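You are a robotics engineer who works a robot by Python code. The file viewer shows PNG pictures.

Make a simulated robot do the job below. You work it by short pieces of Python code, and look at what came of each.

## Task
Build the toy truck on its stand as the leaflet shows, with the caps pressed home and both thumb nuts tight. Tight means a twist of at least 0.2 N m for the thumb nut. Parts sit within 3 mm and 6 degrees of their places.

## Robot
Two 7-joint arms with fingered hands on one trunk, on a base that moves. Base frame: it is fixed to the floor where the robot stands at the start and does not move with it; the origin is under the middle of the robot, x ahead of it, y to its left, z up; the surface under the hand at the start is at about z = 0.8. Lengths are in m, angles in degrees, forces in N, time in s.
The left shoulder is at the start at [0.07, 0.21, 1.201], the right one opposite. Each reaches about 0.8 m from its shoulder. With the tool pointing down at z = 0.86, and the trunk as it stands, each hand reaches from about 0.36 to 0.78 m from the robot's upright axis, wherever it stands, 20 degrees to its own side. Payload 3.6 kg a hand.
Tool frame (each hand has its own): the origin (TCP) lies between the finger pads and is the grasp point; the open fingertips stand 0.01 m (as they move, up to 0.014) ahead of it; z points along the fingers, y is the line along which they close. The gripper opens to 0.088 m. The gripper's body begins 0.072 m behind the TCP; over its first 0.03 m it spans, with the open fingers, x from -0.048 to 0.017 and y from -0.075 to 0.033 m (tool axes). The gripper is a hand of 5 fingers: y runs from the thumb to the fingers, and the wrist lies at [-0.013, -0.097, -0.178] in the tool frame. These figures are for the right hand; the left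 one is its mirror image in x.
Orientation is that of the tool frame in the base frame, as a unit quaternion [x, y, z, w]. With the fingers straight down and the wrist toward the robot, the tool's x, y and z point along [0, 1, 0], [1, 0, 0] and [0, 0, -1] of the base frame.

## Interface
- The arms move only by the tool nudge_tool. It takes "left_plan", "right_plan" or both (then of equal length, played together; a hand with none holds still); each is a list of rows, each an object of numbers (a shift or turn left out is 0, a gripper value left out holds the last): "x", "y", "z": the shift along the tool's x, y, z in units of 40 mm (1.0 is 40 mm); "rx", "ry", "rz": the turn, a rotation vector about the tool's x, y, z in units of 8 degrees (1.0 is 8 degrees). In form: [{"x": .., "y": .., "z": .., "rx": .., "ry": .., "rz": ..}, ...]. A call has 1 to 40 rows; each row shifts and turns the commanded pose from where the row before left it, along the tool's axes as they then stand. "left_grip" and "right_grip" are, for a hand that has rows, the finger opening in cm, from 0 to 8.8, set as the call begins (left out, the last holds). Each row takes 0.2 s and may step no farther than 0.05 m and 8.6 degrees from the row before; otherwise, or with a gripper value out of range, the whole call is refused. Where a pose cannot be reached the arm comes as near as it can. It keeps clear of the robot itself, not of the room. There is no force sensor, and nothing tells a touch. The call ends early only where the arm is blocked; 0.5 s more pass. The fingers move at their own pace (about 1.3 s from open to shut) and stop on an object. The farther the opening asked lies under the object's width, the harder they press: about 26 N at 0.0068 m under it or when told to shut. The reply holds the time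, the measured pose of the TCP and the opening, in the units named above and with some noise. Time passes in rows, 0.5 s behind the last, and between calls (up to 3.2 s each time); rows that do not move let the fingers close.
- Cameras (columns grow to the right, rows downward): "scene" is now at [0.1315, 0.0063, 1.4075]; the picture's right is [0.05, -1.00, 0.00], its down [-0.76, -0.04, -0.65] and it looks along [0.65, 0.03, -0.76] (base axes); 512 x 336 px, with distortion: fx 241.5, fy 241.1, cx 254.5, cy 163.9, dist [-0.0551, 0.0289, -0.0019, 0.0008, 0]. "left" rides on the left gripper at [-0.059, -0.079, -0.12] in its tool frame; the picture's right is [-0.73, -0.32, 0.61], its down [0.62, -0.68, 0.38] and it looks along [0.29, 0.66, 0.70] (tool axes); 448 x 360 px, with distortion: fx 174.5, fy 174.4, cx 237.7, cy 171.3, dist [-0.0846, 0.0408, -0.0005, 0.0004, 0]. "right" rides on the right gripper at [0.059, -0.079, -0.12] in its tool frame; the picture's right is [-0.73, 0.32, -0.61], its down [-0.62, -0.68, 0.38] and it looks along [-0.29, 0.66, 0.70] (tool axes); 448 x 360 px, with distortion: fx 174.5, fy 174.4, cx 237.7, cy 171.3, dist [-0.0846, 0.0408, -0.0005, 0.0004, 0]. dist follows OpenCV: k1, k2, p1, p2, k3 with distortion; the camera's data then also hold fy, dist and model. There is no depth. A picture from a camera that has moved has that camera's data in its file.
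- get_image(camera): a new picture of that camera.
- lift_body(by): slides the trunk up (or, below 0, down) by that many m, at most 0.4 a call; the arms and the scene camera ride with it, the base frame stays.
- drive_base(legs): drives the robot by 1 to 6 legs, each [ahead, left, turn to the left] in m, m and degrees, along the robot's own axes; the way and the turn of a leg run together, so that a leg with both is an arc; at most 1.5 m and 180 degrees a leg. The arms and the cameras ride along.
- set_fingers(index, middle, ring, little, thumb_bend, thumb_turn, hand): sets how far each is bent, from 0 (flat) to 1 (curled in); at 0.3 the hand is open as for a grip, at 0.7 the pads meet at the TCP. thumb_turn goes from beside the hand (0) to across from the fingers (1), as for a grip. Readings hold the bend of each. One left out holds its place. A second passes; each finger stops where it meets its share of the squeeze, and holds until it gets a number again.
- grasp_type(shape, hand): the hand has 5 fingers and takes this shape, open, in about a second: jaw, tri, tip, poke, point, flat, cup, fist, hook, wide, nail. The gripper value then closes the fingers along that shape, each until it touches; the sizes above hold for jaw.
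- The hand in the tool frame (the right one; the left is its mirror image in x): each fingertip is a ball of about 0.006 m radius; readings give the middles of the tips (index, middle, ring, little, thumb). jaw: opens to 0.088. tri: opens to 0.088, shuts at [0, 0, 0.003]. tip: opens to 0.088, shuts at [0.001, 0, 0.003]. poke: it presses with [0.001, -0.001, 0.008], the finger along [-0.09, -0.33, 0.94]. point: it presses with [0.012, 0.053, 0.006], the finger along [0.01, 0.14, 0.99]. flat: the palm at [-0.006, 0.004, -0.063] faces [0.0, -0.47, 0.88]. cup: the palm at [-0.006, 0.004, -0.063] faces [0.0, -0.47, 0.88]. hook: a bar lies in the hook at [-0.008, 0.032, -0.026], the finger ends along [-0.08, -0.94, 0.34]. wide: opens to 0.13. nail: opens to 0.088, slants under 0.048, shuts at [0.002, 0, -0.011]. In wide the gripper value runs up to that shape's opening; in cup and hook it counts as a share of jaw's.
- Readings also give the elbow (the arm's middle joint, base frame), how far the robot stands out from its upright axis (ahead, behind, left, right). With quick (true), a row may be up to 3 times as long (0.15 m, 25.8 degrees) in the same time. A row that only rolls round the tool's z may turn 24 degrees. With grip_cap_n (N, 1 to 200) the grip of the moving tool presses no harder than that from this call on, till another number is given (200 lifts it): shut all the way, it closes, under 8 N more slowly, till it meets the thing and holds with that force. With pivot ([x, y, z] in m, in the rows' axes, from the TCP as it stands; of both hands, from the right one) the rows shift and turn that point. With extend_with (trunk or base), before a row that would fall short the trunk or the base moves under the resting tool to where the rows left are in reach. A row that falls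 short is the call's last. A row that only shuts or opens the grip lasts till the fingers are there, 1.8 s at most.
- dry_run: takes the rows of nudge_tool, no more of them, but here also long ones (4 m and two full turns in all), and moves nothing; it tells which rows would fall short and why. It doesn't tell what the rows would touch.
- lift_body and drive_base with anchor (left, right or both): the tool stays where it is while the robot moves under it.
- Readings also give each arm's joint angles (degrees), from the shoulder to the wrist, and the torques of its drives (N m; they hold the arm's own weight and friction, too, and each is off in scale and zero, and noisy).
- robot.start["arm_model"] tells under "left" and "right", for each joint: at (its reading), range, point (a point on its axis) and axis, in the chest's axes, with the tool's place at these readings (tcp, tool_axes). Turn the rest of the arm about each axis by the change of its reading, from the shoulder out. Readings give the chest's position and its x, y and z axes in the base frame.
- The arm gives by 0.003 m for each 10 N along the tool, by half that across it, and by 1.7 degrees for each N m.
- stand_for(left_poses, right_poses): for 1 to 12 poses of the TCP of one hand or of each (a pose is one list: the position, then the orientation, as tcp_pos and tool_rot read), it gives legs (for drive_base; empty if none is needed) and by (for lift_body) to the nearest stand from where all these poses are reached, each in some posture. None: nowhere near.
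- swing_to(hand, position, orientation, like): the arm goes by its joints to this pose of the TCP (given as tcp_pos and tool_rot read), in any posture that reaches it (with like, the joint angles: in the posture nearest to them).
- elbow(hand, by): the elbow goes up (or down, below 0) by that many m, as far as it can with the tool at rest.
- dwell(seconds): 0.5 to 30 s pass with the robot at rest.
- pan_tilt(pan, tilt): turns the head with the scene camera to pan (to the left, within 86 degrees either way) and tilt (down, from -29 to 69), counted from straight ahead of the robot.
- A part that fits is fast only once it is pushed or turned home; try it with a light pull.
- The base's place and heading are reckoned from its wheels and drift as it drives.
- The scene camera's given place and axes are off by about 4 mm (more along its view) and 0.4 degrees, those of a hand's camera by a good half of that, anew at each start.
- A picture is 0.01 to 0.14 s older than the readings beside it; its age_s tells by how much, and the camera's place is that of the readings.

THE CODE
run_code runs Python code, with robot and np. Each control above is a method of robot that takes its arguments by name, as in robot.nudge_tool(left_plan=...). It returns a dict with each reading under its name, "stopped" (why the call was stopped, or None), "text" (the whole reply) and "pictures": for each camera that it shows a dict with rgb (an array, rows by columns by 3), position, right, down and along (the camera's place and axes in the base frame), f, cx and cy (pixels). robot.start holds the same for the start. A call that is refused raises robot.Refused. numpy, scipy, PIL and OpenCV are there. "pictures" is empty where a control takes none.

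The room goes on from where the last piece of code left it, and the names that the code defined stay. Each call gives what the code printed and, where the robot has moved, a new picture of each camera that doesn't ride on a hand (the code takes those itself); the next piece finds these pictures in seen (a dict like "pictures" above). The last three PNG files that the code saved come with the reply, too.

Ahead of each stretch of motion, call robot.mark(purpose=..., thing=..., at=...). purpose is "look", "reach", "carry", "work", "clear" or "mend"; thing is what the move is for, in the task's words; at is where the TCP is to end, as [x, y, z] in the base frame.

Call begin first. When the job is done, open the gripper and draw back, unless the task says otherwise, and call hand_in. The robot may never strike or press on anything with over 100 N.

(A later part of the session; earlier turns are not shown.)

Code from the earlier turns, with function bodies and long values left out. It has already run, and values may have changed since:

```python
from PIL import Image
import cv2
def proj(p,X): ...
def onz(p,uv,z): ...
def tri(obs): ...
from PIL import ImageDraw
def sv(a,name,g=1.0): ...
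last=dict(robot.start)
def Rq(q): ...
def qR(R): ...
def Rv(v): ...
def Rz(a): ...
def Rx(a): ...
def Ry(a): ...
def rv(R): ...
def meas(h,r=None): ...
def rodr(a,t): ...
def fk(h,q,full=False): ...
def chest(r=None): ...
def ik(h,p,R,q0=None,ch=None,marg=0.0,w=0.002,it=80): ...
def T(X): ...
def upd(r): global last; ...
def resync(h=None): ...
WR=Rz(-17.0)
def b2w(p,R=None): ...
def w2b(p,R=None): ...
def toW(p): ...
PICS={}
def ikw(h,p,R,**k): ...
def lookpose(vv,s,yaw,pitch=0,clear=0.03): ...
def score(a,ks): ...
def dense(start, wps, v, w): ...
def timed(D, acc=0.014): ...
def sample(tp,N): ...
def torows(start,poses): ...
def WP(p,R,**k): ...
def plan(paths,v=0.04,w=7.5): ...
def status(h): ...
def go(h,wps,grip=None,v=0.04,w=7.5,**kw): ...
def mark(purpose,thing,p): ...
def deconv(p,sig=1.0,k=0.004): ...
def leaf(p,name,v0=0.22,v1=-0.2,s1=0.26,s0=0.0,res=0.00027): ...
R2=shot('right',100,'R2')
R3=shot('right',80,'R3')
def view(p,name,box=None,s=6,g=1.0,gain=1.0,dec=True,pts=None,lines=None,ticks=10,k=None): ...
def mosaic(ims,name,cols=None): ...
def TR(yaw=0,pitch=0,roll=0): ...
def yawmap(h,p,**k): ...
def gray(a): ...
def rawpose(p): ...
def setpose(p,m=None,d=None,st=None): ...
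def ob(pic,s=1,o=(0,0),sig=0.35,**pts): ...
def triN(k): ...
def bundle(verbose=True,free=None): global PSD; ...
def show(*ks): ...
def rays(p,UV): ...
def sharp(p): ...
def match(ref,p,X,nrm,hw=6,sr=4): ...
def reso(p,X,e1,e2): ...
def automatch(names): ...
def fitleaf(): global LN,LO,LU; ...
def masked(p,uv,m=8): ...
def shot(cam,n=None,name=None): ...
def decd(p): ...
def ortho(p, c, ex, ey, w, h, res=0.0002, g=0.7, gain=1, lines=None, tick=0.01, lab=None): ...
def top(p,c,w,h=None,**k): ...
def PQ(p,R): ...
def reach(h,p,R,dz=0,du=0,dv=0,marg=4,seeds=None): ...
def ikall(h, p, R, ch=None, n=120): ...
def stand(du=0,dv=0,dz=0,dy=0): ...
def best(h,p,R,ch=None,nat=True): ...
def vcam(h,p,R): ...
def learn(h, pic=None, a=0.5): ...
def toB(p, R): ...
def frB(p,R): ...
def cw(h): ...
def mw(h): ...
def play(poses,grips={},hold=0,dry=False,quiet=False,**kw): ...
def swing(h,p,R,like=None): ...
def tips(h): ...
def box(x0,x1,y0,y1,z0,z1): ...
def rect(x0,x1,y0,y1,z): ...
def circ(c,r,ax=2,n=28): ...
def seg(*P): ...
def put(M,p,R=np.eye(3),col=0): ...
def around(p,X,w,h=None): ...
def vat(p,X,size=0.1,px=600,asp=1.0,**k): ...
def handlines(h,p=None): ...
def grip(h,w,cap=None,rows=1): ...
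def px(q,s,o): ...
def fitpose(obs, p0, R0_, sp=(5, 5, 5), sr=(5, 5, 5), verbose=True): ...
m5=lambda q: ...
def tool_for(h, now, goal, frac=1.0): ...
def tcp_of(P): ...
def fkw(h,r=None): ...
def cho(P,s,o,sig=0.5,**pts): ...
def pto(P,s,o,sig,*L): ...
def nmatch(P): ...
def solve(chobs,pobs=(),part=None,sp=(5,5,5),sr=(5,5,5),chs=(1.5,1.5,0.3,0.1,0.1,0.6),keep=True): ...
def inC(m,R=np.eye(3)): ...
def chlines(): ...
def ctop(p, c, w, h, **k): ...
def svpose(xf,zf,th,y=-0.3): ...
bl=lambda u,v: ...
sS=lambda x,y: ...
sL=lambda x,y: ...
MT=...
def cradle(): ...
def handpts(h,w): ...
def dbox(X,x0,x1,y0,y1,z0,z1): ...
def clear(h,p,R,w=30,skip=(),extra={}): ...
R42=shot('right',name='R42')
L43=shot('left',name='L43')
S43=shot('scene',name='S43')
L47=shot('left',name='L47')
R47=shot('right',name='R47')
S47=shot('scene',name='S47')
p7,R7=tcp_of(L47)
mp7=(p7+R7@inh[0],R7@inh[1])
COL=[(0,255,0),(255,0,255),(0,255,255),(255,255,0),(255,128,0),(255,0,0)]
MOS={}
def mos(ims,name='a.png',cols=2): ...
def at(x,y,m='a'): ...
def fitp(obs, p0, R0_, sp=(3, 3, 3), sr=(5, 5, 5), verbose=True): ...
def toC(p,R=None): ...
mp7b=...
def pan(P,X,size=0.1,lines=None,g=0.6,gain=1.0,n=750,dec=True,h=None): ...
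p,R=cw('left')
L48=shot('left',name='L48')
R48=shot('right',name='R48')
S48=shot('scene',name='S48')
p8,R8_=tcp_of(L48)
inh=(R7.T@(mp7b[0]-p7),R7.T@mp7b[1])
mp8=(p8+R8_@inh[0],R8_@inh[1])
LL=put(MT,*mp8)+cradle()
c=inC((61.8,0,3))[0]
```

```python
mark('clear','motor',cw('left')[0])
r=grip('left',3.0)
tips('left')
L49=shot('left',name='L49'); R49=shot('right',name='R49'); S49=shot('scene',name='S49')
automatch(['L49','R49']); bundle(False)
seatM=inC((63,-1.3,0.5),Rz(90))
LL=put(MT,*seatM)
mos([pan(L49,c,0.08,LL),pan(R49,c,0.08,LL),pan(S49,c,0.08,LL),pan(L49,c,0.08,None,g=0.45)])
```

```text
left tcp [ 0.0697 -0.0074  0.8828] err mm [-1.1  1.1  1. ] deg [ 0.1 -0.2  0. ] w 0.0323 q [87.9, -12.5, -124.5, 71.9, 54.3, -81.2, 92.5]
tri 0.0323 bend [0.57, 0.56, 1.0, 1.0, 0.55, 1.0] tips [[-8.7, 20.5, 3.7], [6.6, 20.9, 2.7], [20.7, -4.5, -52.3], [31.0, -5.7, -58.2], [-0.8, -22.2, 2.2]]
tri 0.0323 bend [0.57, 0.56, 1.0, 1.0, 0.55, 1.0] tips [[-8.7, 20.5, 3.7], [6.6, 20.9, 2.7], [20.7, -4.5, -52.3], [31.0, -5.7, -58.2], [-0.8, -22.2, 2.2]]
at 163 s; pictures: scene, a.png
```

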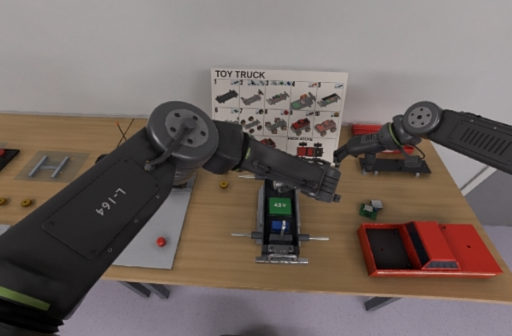

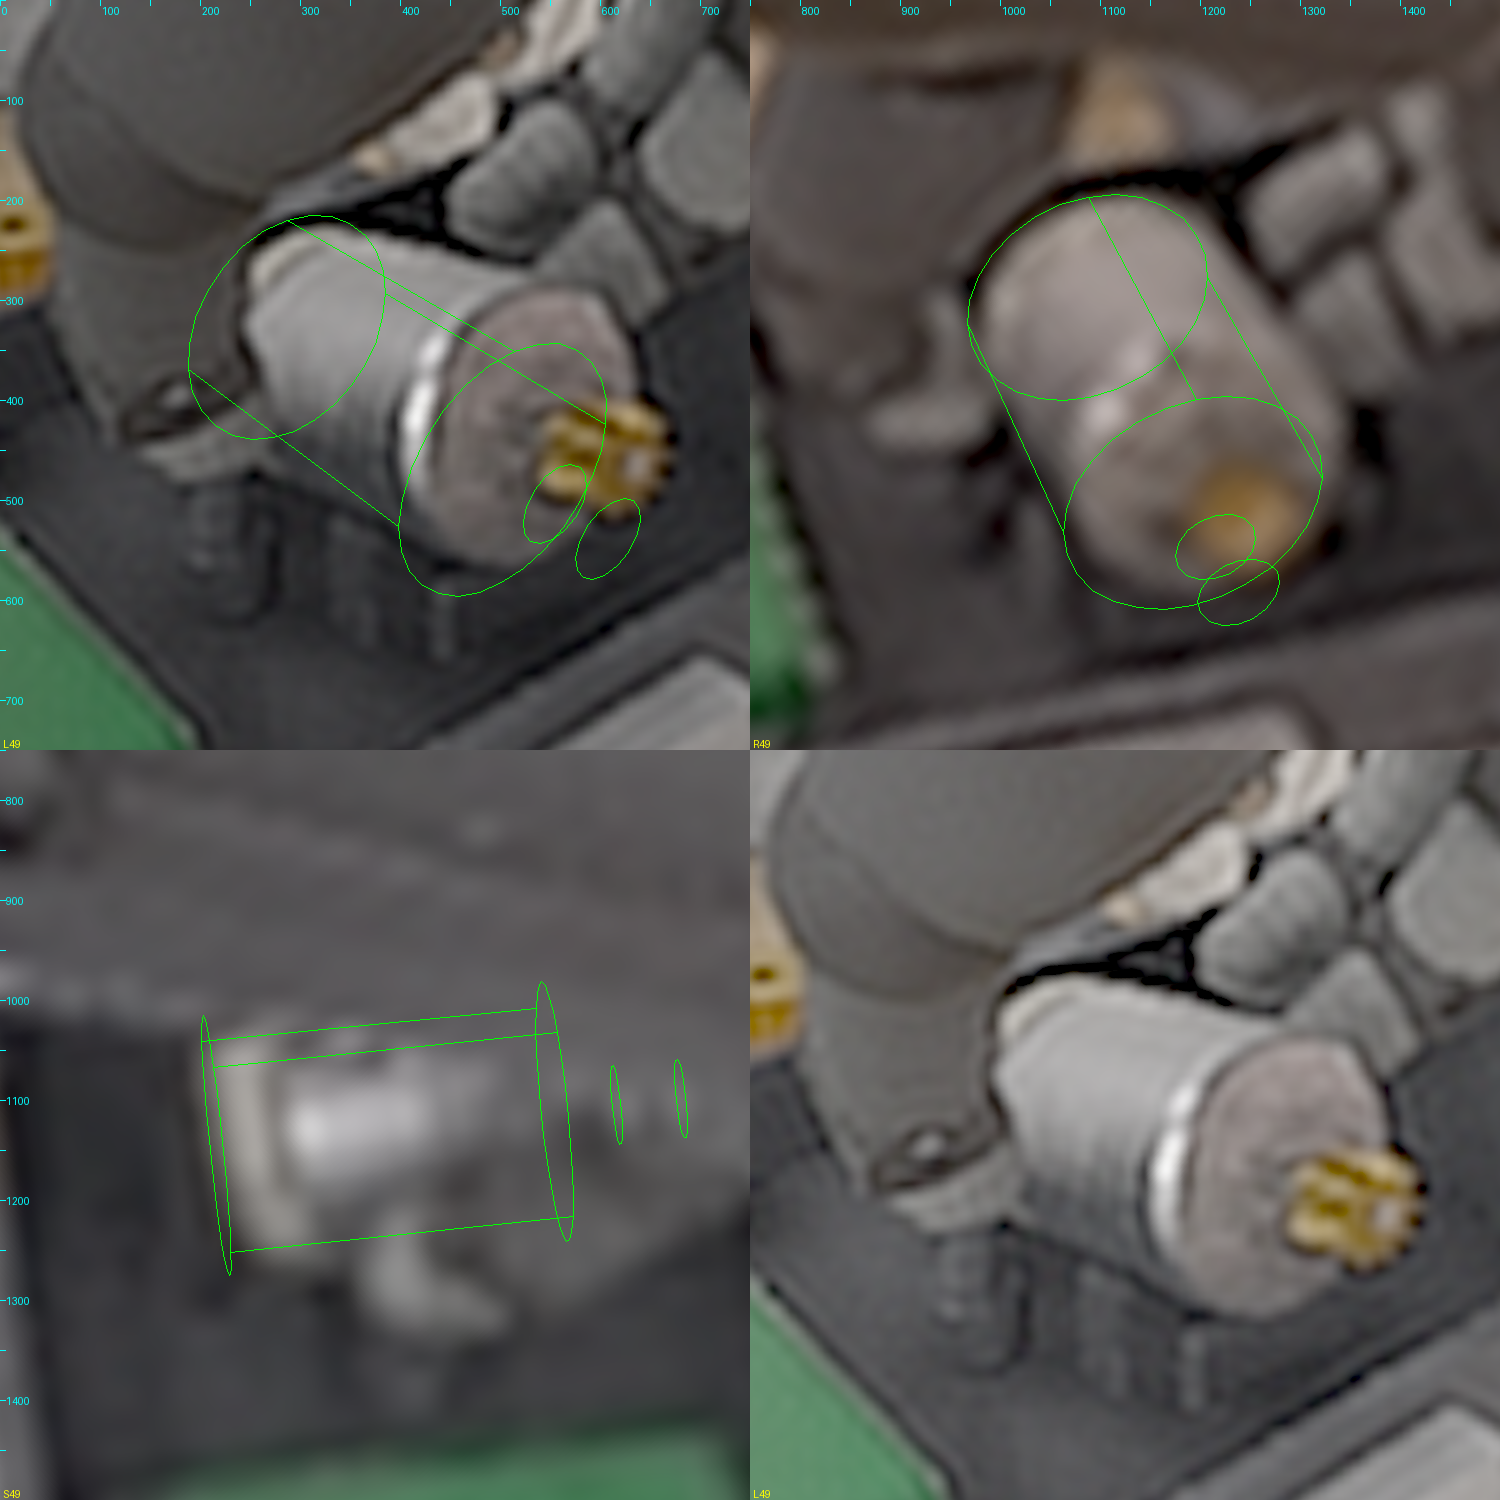

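```python
mp9=fitp([((-34,0,0),at(637,463)),((-18,0,0),at(530,430)),((-32,0,0),at(1245,510)),((-18,0,0),at(1215,478),0.7),((18,0,0),at(222,1150),0.5),((18,0,14),at(1090,203),1.0)],*seatM,sr=(10,10,10))
print(toC(mp9[0]),-mp9[1][:,0])
LL=put(MT,*mp9)+cradle()
mos([pan(L49,c,0.08,LL),pan(R49,c,0.08,LL),pan(S49,c,0.08,LL),pan(R49,c,0.08,None,g=0.45)])
p9,R9_=tcp_of(L49)
for t in last['left_fingertips'] if 'left_fingertips' in last else []: print(toC(p9+R9_@np.array(t)))
```

```text
d [  2.7  -1.3  -0.1 -16.4  -6.4  -2.3] sd [0.9 0.7 0.9 1.4 6.6 1.4] res [-0.1 -0.5 -0.9  1.5 -0.7  2.   0.4 -0.9  1.  -0.3 -0.4  1.8]
[65.7208 -2.5747  0.3563] [-0.0552 -0.9587  0.2791]
[ 83.0452 -10.2131   8.0157]
[82.7743  3.2268 15.4013]
[52.4426 -7.2753 68.6804]
[50.3698 -0.4395 78.2363]
[40.0936 -3.6995  8.8431]
at 163 s; pictures: a.png
```

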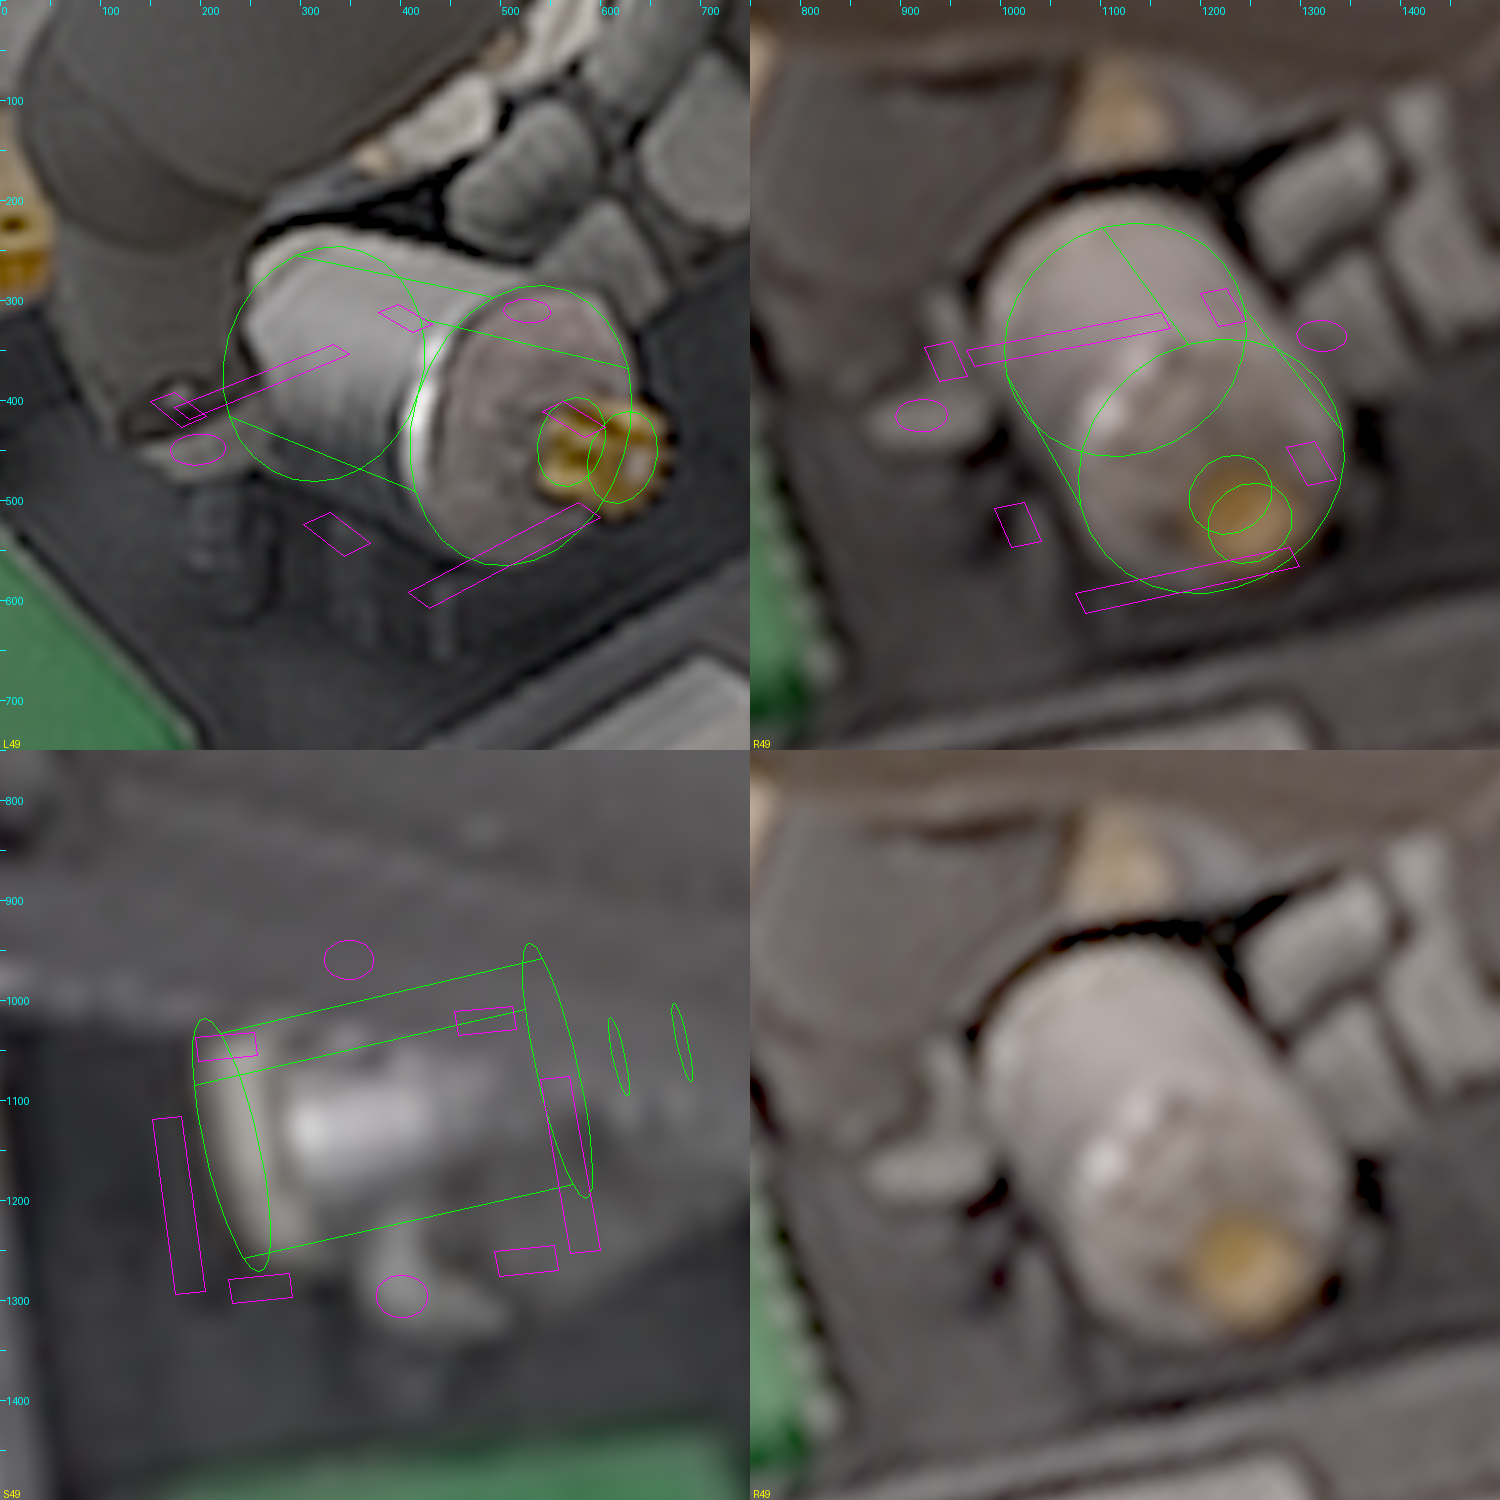

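```python
p,R=cw('left')
mark('mend','motor',p+[0,0.004,0])
r=grip('left',0,6)
r=go('left',[WP(p+[0.0008,0.0045,0.0003],R)],v=0.003)
tips('left')
L50=shot('left',name='L50'); R50=shot('right',name='R50'); S50=shot('scene',name='S50')
automatch(['L50','R50']); bundle(False)
LL=put(MT,*seatM)
mos([pan(L50,c,0.08,LL),pan(R50,c,0.08,LL),pan(S50,c,0.08,LL),pan(L50,c,0.08,None,g=0.45)])
```

```text
left tcp [ 0.0692 -0.0076  0.8833] err mm [-1.5  0.9  1.5] deg [-0.1 -0.1  0.1] w 0.0285 q [88.0, -12.5, -124.4, 71.8, 54.4, -81.2, 92.3]
tri 0.0285 bend [0.58, 0.59, 1.0, 1.0, 0.57, 1.0] tips [[-7.1, 19.1, 2.6], [8.6, 17.6, 2.6], [21.1, -3.9, -52.9], [30.9, -6.0, -56.4], [0.2, -21.6, 2.0]]
left tcp [ 0.07   -0.0063  0.8846] err mm [-1.6 -2.3  2.5] deg [ 0.1 -0.   0.1] w 0.0282 q [88.2, -11.9, -124.4, 72.7, 54.2, -81.2, 92.5]
tri 0.0282 bend [0.58, 0.6, 1.0, 1.0, 0.57, 1.0] tips [[-7.1, 19.1, 2.6], [8.6, 17.6, 2.6], [21.1, -3.9, -52.9], [30.9, -6.0, -56.4], [-0.5, -19.6, 2.1]]
at 169 s; pictures: scene, a.png
```

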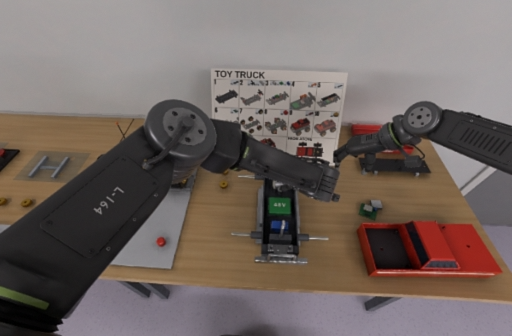

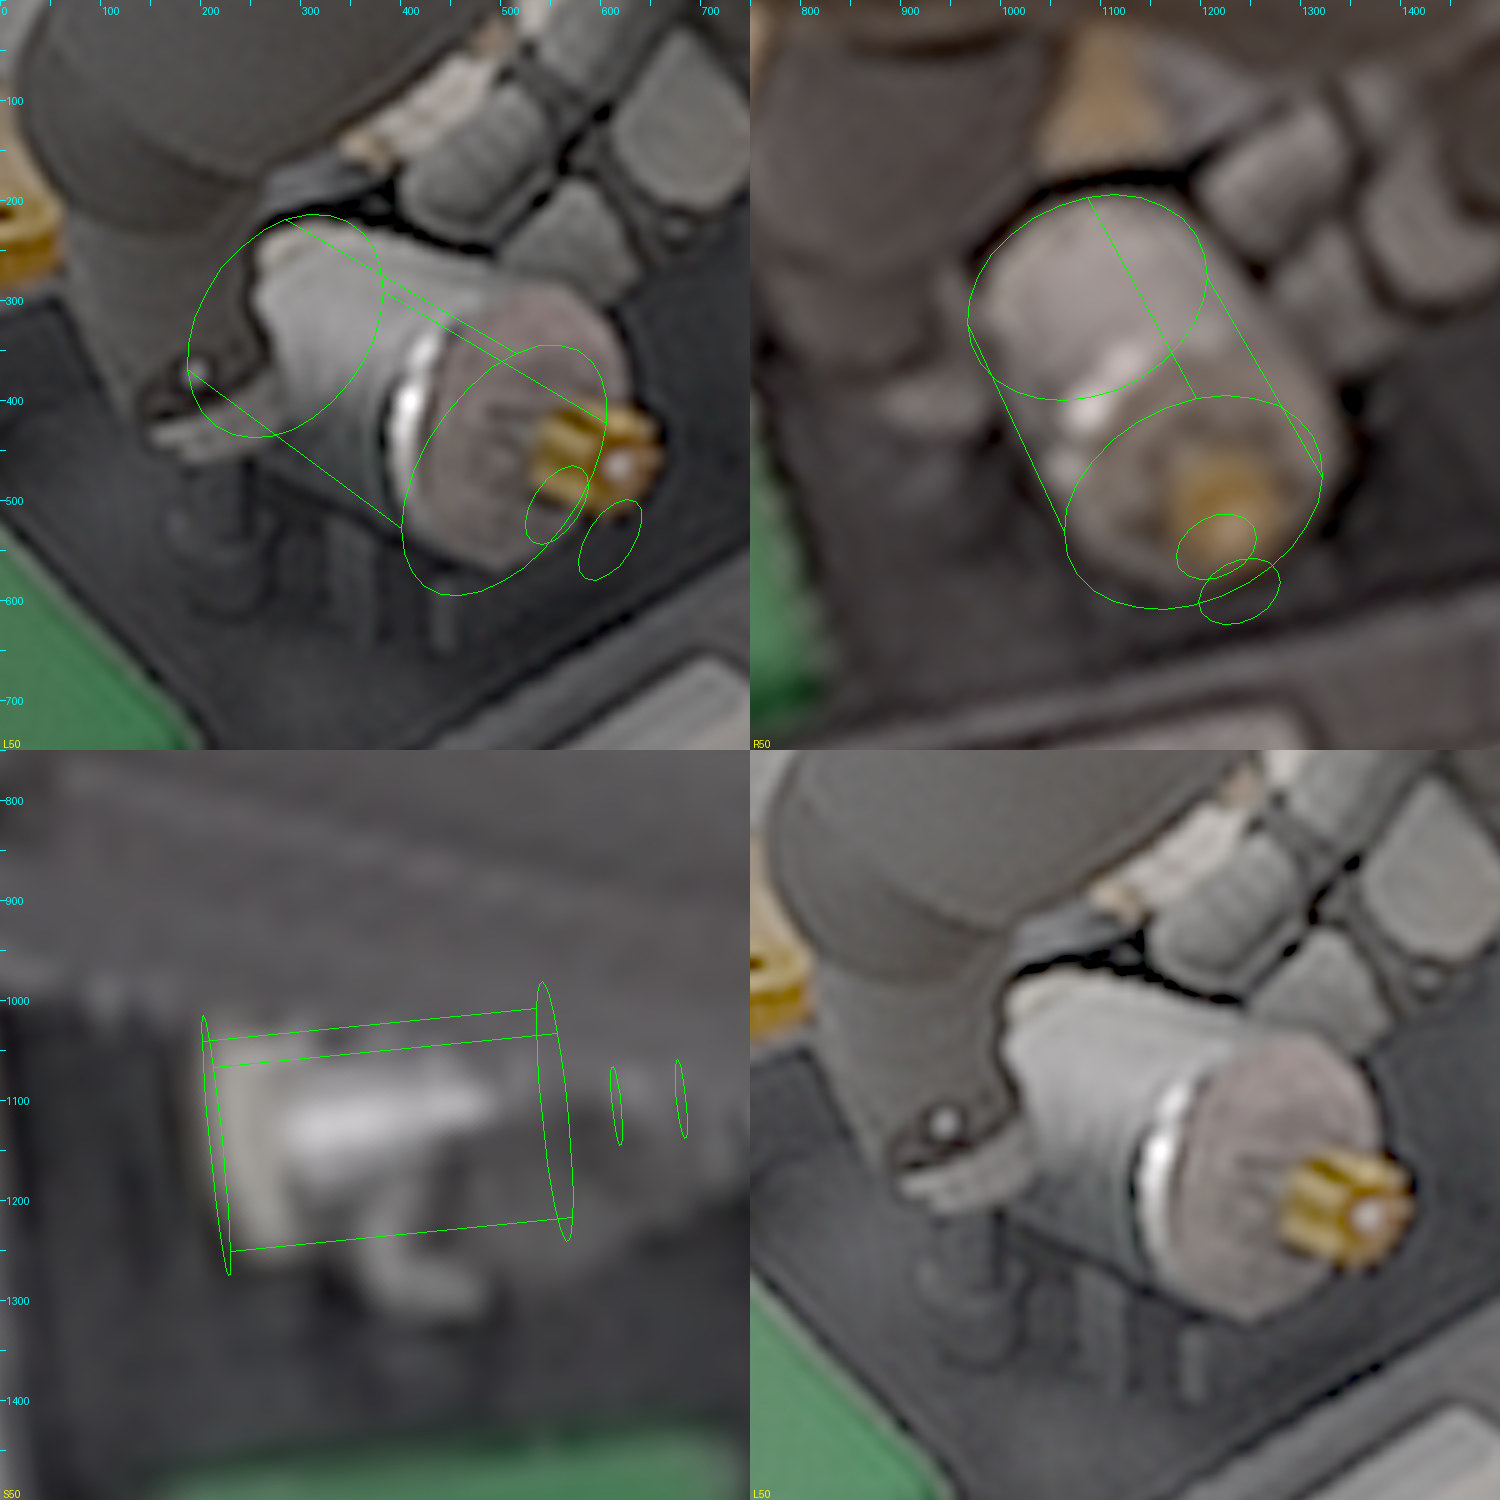

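```python
r=grip('left',3.1,15)
L51=shot('left',name='L51'); R51=shot('right',name='R51'); S51=shot('scene',name='S51')
automatch(['L51','R51']); bundle(False)
mos([pan(L51,c,0.08,LL),pan(R51,c,0.08,LL),pan(S51,c,0.08,LL),pan(L51,c,0.08,None,g=0.45)])
```

```text
left tcp [ 0.0686 -0.0062  0.8843] err mm [-3.  -2.2  2.2] deg [ 0.2 -0.5 -0.1] w 0.0302 q [88.2, -11.9, -124.7, 72.9, 53.9, -81.3, 92.8]
tri 0.0302 bend [0.56, 0.58, 0.96, 0.96, 0.56, 1.0] tips [[-6.9, 21.0, 2.7], [7.1, 20.3, 3.4], [21.4, -4.8, -46.5], [30.2, -6.8, -51.9], [-0.3, -22.0, 1.6]]
at 170 s; pictures: scene, a.png
```

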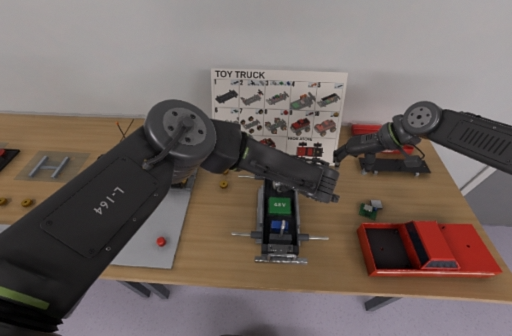

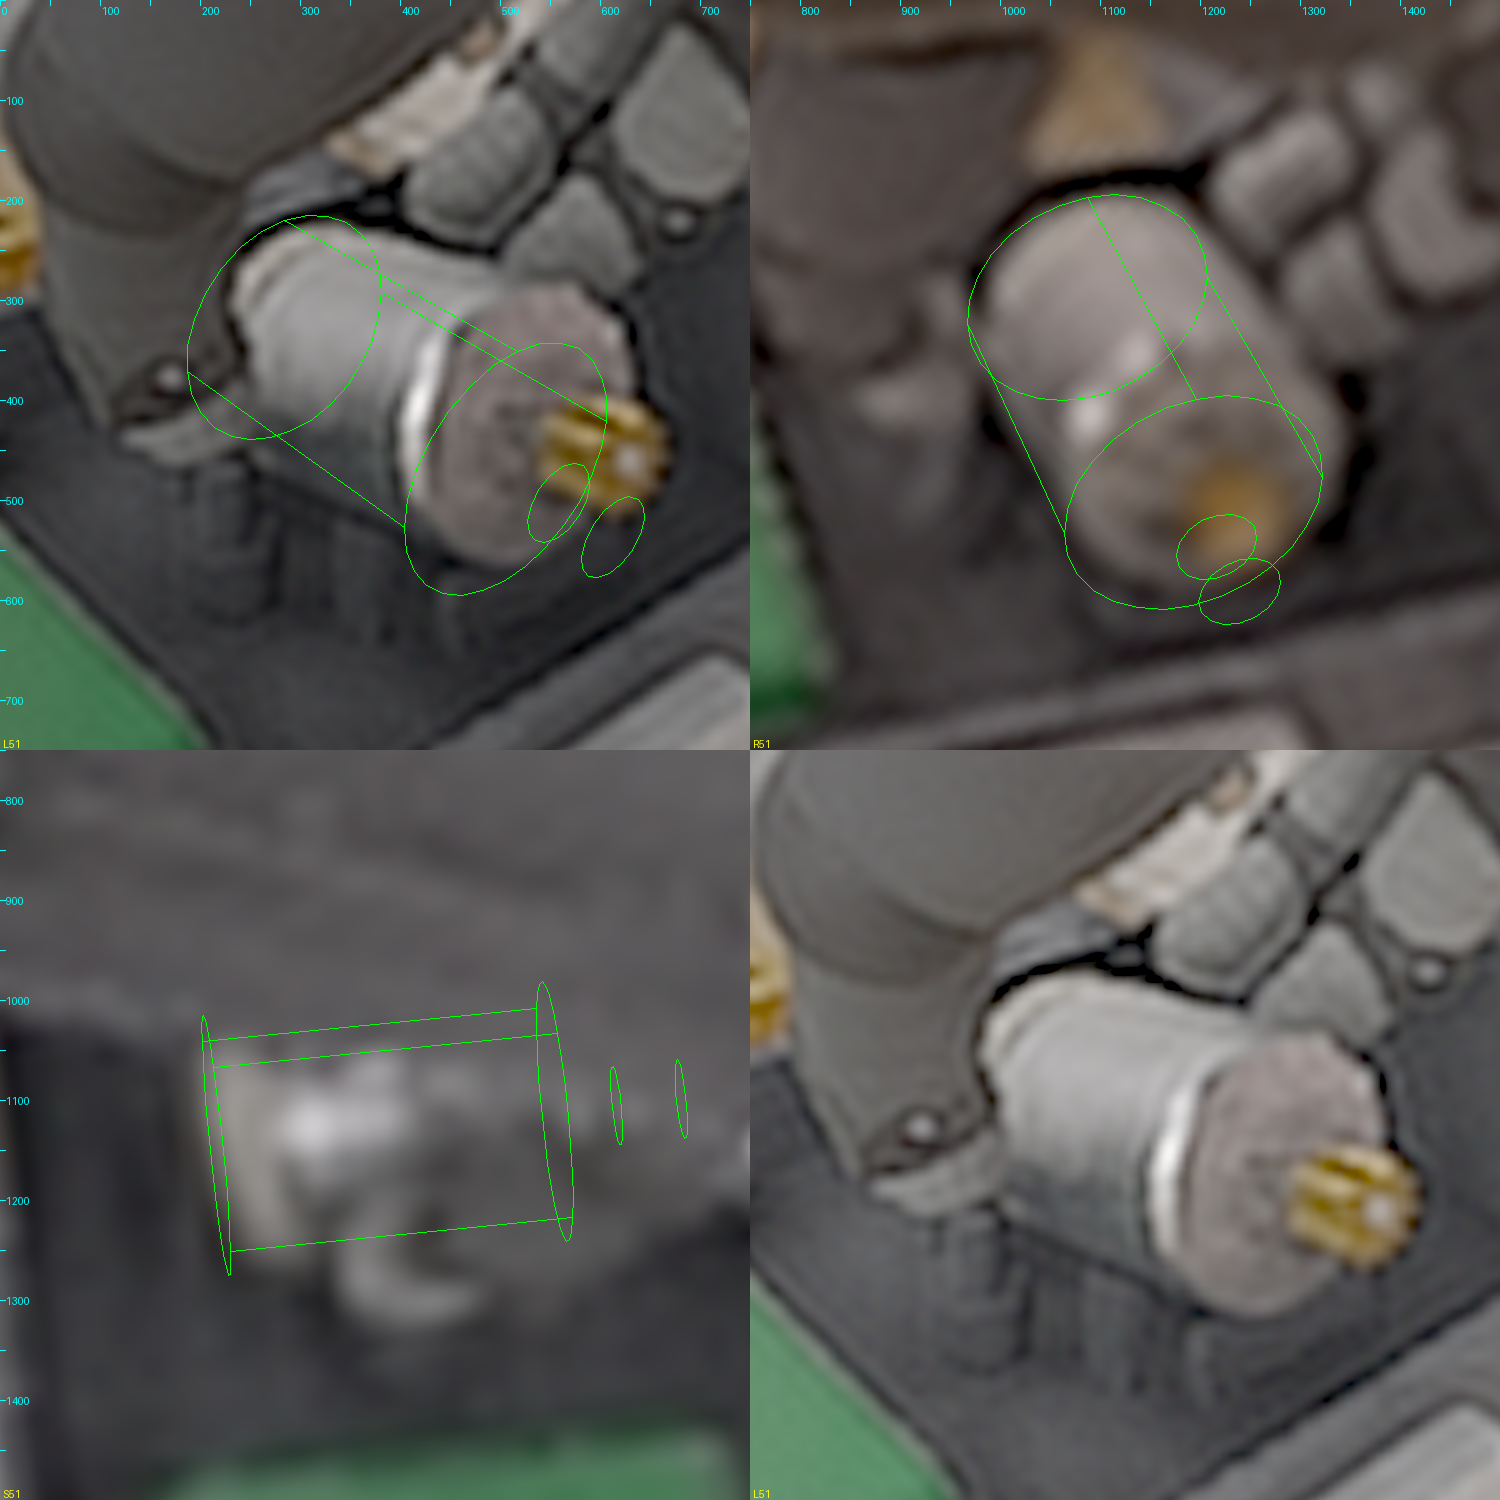

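```python
p,R=cw('left')
pa=p+[-0.001,-0.0095,0.0005]
r=go('left',[WP(pa,R)],v=0.006)
r=grip('left',0,9)
a0=mw('left')[0]
r=go('left',[WP(pa+[0,0.0062,0],R)],v=0.003)
print((mw('left')[0]-a0)*1000)
tips('left')
L52=shot('left',name='L52'); R52=shot('right',name='R52'); S52=shot('scene',name='S52')
automatch(['L52','R52']); bundle(False)
mos([pan(L52,c,0.08,LL),pan(R52,c,0.08,LL),pan(S52,c,0.08,LL),pan(L52,c,0.08,None,g=0.45)])
```

```text
left tcp [ 0.0696 -0.0143  0.8827] err mm [-1.  -0.8  0.1] deg [ 0.1 -0.2  0.1] w 0.0328 q [87.6, -13.3, -124.0, 70.8, 54.4, -81.6, 91.9]
left tcp [ 0.0696 -0.0141  0.8832] err mm [-0.9 -0.5  0.6] deg [ 0.1 -0.2  0.1] w 0.0225 q [87.6, -13.2, -124.0, 70.8, 54.4, -81.6, 91.9]
tri 0.0225 bend [0.59, 0.62, 0.97, 0.98, 0.6, 1.0] tips [[-7.4, 17.8, 3.1], [7.3, 14.8, 2.5], [20.1, -5.7, -49.7], [30.0, -6.9, -54.1], [0.4, -15.7, 1.9]]
left tcp [ 0.0695 -0.0078  0.8835] err mm [-1.1 -0.5  0.9] deg [ 0.1 -0.1  0. ] w 0.0187 q [88.0, -12.1, -124.1, 72.3, 53.9, -81.6, 92.4]
[-0.1291  6.2348  0.3   ]
tri 0.0187 bend [0.62, 0.66, 1.0, 1.0, 0.63, 1.0] tips [[-7.1, 14.8, 2.5], [8.6, 10.6, 2.1], [21.3, -5.1, -54.5], [30.5, -4.8, -58.9], [0.4, -9.5, 1.5]]
at 174 s; pictures: scene, a.png
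```

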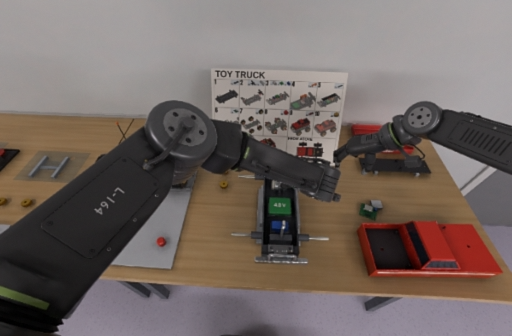

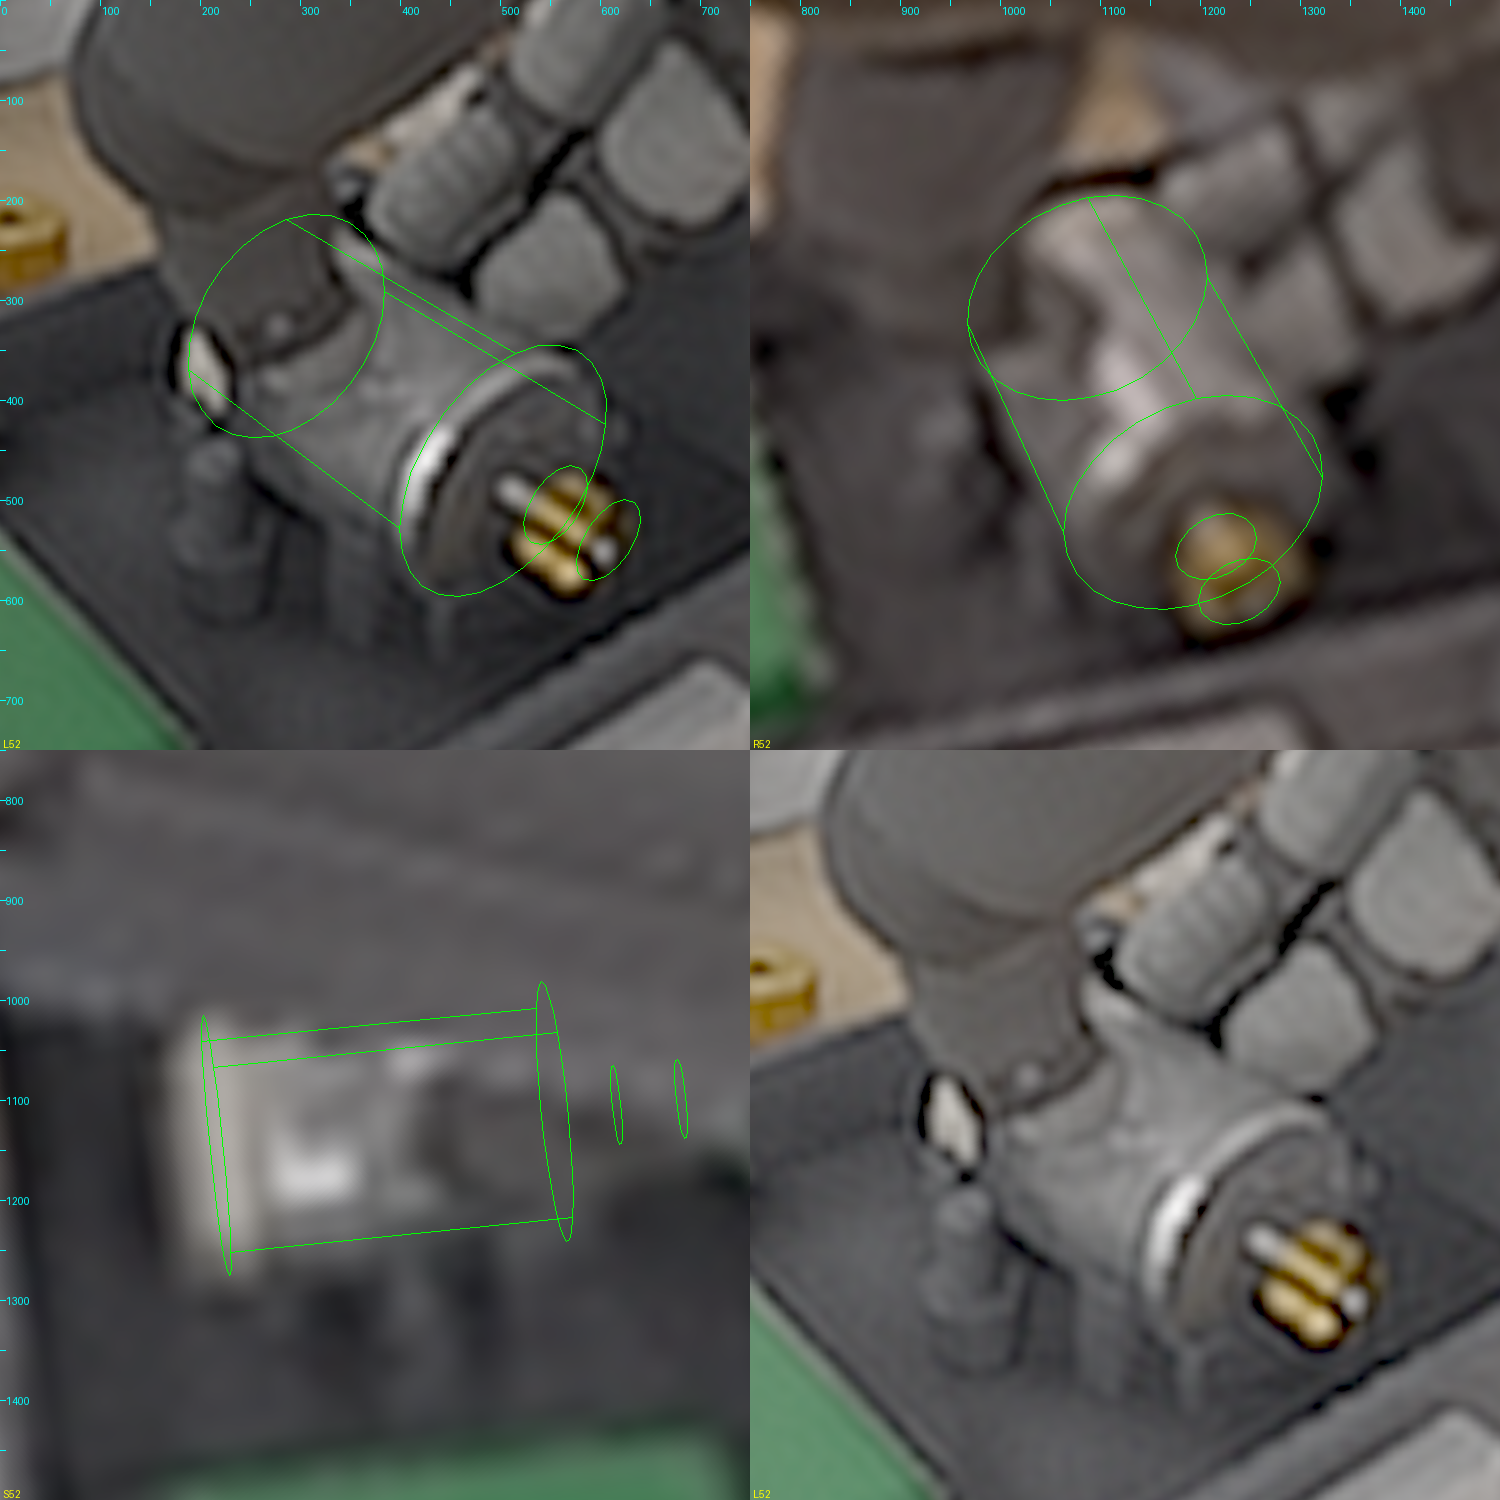

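```python
X=np.array([0.35,0.325,0.815])
mos([pan(L43,X,0.12,g=0.8),pan(S43,X,0.12,g=0.8),pan(R3,X,0.12,g=0.8),pan(R2,X,0.12,g=0.8)])
for du in (0.06,0.09,0.12):
  for dz in (0,-0.06):
    ch=stand(du,0,dz)
    f=lambda h,p,R:(lambda b:None if b is None else b[0])(best(h,np.array(p),R,ch))
    print(du,dz,'clamp',f('left',(0.35,0.325,0.822),TR(-30)),'place',f('left',(0.07,-0.005,0.89),TR(-90)),'deck',f('right',(0.20,-0.39,0.82),TR(0)),'dplace',f('right',(0.008,-0.005,0.89),TR(90)),f('right',(0.008,-0.005,0.96),TR(90)),'pcb',f('right',(0.032,-0.271,0.815),TR(70)),f('right',(0.032,-0.271,0.815),TR(-20)))
```

```text
0.06 0 clamp -99 place 42 deck 38 dplace 35 30 pcb 41 25
0.06 -0.06 clamp -99 place 40 deck 47 dplace 31 28 pcb 38 20
0.09 0 clamp -99 place 43 deck 48 dplace 29 23 pcb 44 23
0.09 -0.06 clamp -99 place 41 deck 49 dplace 24 21 pcb 40 15
0.12 0 clamp -99 place 42 deck 55 dplace 22 17 pcb 42 19
0.12 -0.06 clamp 16 place 38 deck 49 dplace 17 14 pcb 35 10
at 174 s; pictures: a.png
```

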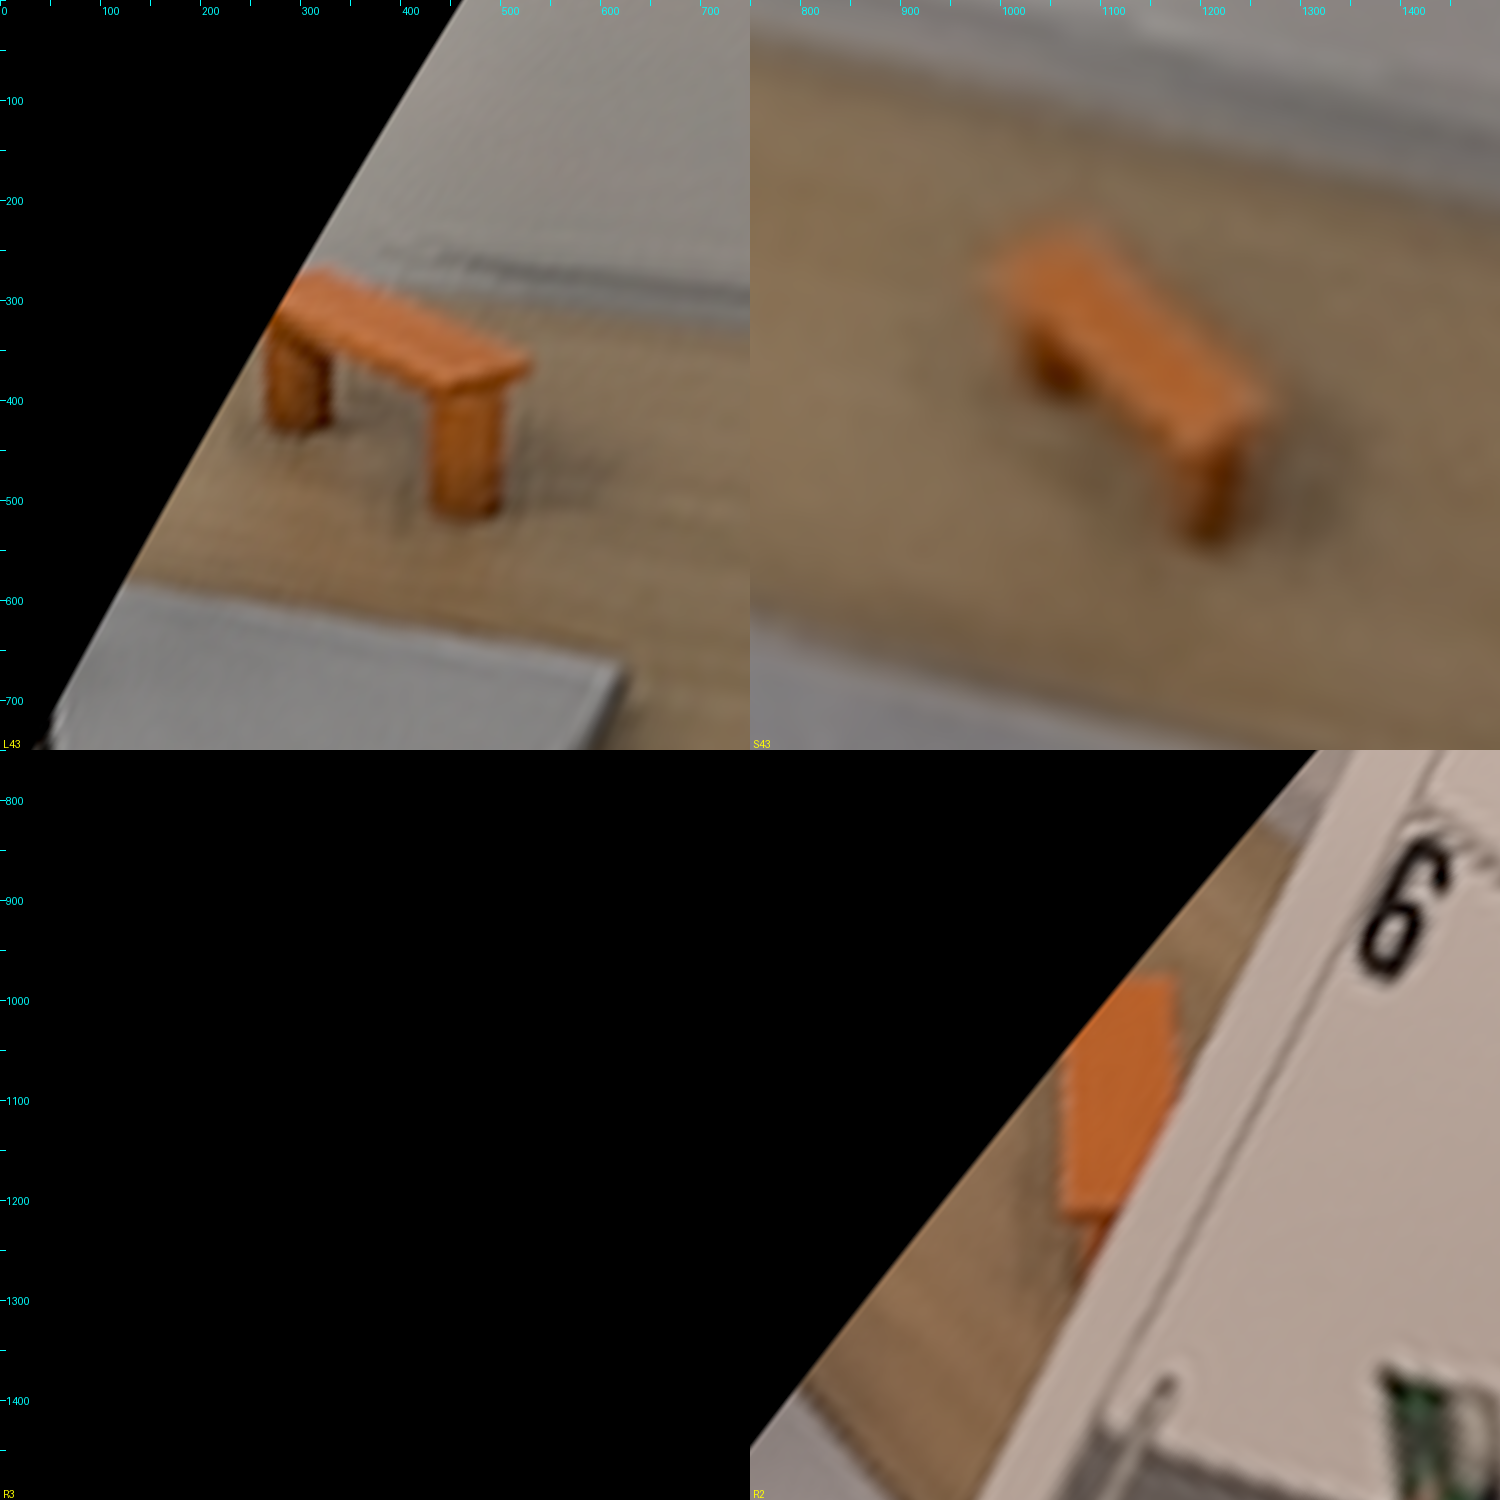

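```python
def T2(*q,m='a'):
    o=[at(x,y,m) for x,y in q]; r_=tri(o)
    return r_
for nm,q in dict(nl=[(440,386),(1190,450)],nr=[(533,360),(1283,403)],fr=[(320,265),(1090,225)],legn=[(467,510),(1207,530)],legf=[(297,422),(1060,378)]).items():
    print(nm,T2(*q))
for (x,y) in [(985,275),(1090,225),(1283,403),(1190,450)]:
    P,uv=at(x,y); print(np.round(onz(P,uv,0.826),4))
```

```text
nl (array([0.3259, 0.3052, 0.8241]), [array([0.7, 0. ]), array([-0.2,  0. ])])
nr (array([0.3428, 0.296 , 0.8236]), [array([0.5, 0. ]), array([-0.2,  0. ])])
fr (array([0.3724, 0.3415, 0.8247]), [array([1.7, 0.1]), array([-0.4,  0.1])])
legn (array([0.3352, 0.3047, 0.8005]), [array([-0.3,  0. ]), array([ 0.1, -0. ])])
legf (array([0.3622, 0.3424, 0.8001]), [array([ 1., -0.]), array([-0.2,  0. ])])
[0.3527 0.3503 0.826 ]
[0.3712 0.3396 0.826 ]
[0.34   0.2944 0.826 ]
[0.3239 0.3037 0.826 ]
at 174 s; pictures: none, as the robot has not moved
```

```python
for (du,dv,dz,dy) in [(0.12,0,-0.03,0),(0.13,0.03,0,0),(0.14,0,0,0),(0.16,0,0,0),(0.10,0,0,-12),(0.12,0,0,-12),(0.12,0,-0.03,-8),(0.10,0.0,-0.04,-15),(0.1,0.05,-0.04,-15)]:
    ch=stand(du,dv,dz,dy)
    f=lambda h,p,R:(lambda b:None if b is None else b[0])(best(h,np.array(p),R,ch))
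    print(du,dv,dz,dy,'clamp',f('left',(0.349,0.3235,0.824),TR(-33)),f('left',(0.349,0.3235,0.86),TR(-33)),f('left',(0.349,0.3235,0.824),TR(-33,8)),'place',f('left',(0.07,-0.005,0.89),TR(-90)),'deck',f('right',(0.20,-0.39,0.82),TR(0)),'dplace',f('right',(0.008,-0.005,0.89),TR(90)),f('right',(0.008,-0.005,0.96),TR(90)),'pcb',f('right',(0.032,-0.271,0.815),TR(70)),f('right',(0.032,-0.271,0.815),TR(-20)))
print(TR(0,8)[:,2],TR(0,0,8)[:,2])
print(last['stands out'], last['robot x, y, heading'], b2w(np.r_[last['robot x, y, heading'][:2],0]), WR)
print(robot.stand_for(left_poses=[PQ(np.array([0.349,0.3235,0.824]),TR(-33)),PQ(np.array([0.07,-0.005,0.89]),TR(-90))])['text'])
```

```text
0.12 0 -0.03 0 clamp 4 16 16 place 40 deck 52 dplace 20 15 pcb 38 14
0.13 0.03 0 0 clamp 10 21 19 place 42 deck 54 dplace 20 14 pcb 43 19
0.14 0 0 0 clamp 13 24 21 place 39 deck 55 dplace 18 13 pcb 39 16
0.16 0 0 0 clamp 27 34 32 place 34 deck 55 dplace 15 8 pcb 35 13
0.1 0 0 -12 clamp 10 22 18 place 36 deck 37 dplace 37 32 pcb 42 23
0.12 0 0 -12 clamp 25 33 30 place 32 deck 45 dplace 33 27 pcb 42 22
0.12 0 -0.03 -8 clamp 25 32 31 place 33 deck 50 dplace 26 22 pcb 42 19
0.1 0.0 -0.04 -15 clamp 27 33 33 place 30 deck 40 dplace 37 33 pcb 38 22
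0.1 0.05 -0.04 -15 clamp 34 39 39 place 36 deck 28 dplace 35 32 pcb 34 27
[ 0.1392  0.     -0.9903] [ 0.      0.1392 -0.9903]
[0.602, 0.267, 0.272, 0.516] [0.1293, 0.3304, -17.7] [-0.4658  0.0525  0.    ] [[ 0.9563  0.2924  0.    ]
 [-0.2924  0.9563 -0.    ]
 [-0.      0.      1.    ]]
legs: [[0.225, 0.0, 0.0]]
by: -0.1
at 174 s; pictures: scene
```

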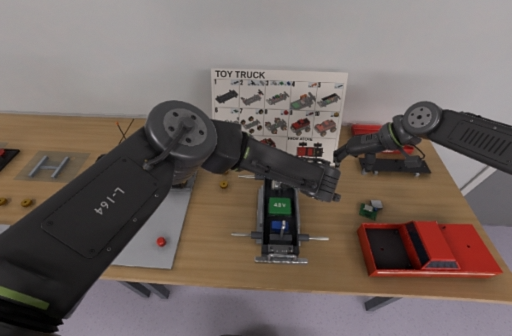

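```python
for (x,y) in [(1000,85),(1300,140)]:
    P,uv=at(x,y); print('table edge',np.round(onz(P,uv,0.801),4))
X=np.array([0.225,0.47,0.86])
ims=[pan(S43,X,0.3,g=0.8),pan(R42,X,0.3,g=0.8)]
cands=[n for n,P in PICS.items() if P['cam']!='scene' and (X-P['position'])@P['along']>0.1 and (lambda q:20<q[0]<428 and 20<q[1]<340)(proj(P,X).ravel())]
print([(n,round(np.linalg.norm(PICS[n]['position']-X),2)) for n in cands])
mos(ims)
```

```text
table edge [0.4327 0.3816 0.801 ]
table edge [0.4371 0.3274 0.801 ]
[('L0', np.float64(0.73)), ('L1', np.float64(0.59)), ('L1b', np.float64(0.59)), ('R4', np.float64(0.79)), ('L4', np.float64(0.54)), ('L5', np.float64(0.35)), ('L6', np.float64(0.33)), ('L7', np.float64(0.33)), ('L8', np.float64(0.54)), ('R8', np.float64(0.79)), ('L9', np.float64(0.53)), ('R9', np.float64(0.79)), ('L10', np.float64(0.55)), ('R10', np.float64(0.79)), ('L11', np.float64(0.53)), ('R11', np.float64(0.79)), ('L12', np.float64(0.54)), ('R12', np.float64(0.79)), ('R13', np.float64(0.79)), ('R15', np.float64(0.79)), ('R16', np.float64(0.8)), ('R17', np.float64(0.8)), ('R18', np.float64(0.8)), ('R19', np.float64(0.79)), ('R21', np.float64(0.67)), ('R22', np.float64(0.67)), ('R23', np.float64(0.64)), ('R24', np.float64(0.63)), ('R38', np.float64(0.78)), ('L41', np.float64(0.6)), ('R41', np.float64(0.78)), ('R42', np.float64(0.78)), ('L42', np.float64(0.6)), ('L47', np.float64(0.64)), ('R47', np.float64(0.78)), ('L48', np.float64(0.64)), ('R48', np.float64(0.78)), ('L49', np.float64(0.64)), ('R49', np.float64(0.78)), ('L50', np.float64(0.64)), ('R50', np.float64(0.78)), ('L51', np.float64(0.63)), ('R51', np.float64(0.78)), ('L52', np.float64(0.64)), ('R52', np.float64(0.78))]
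at 174 s; pictures: a.png
```

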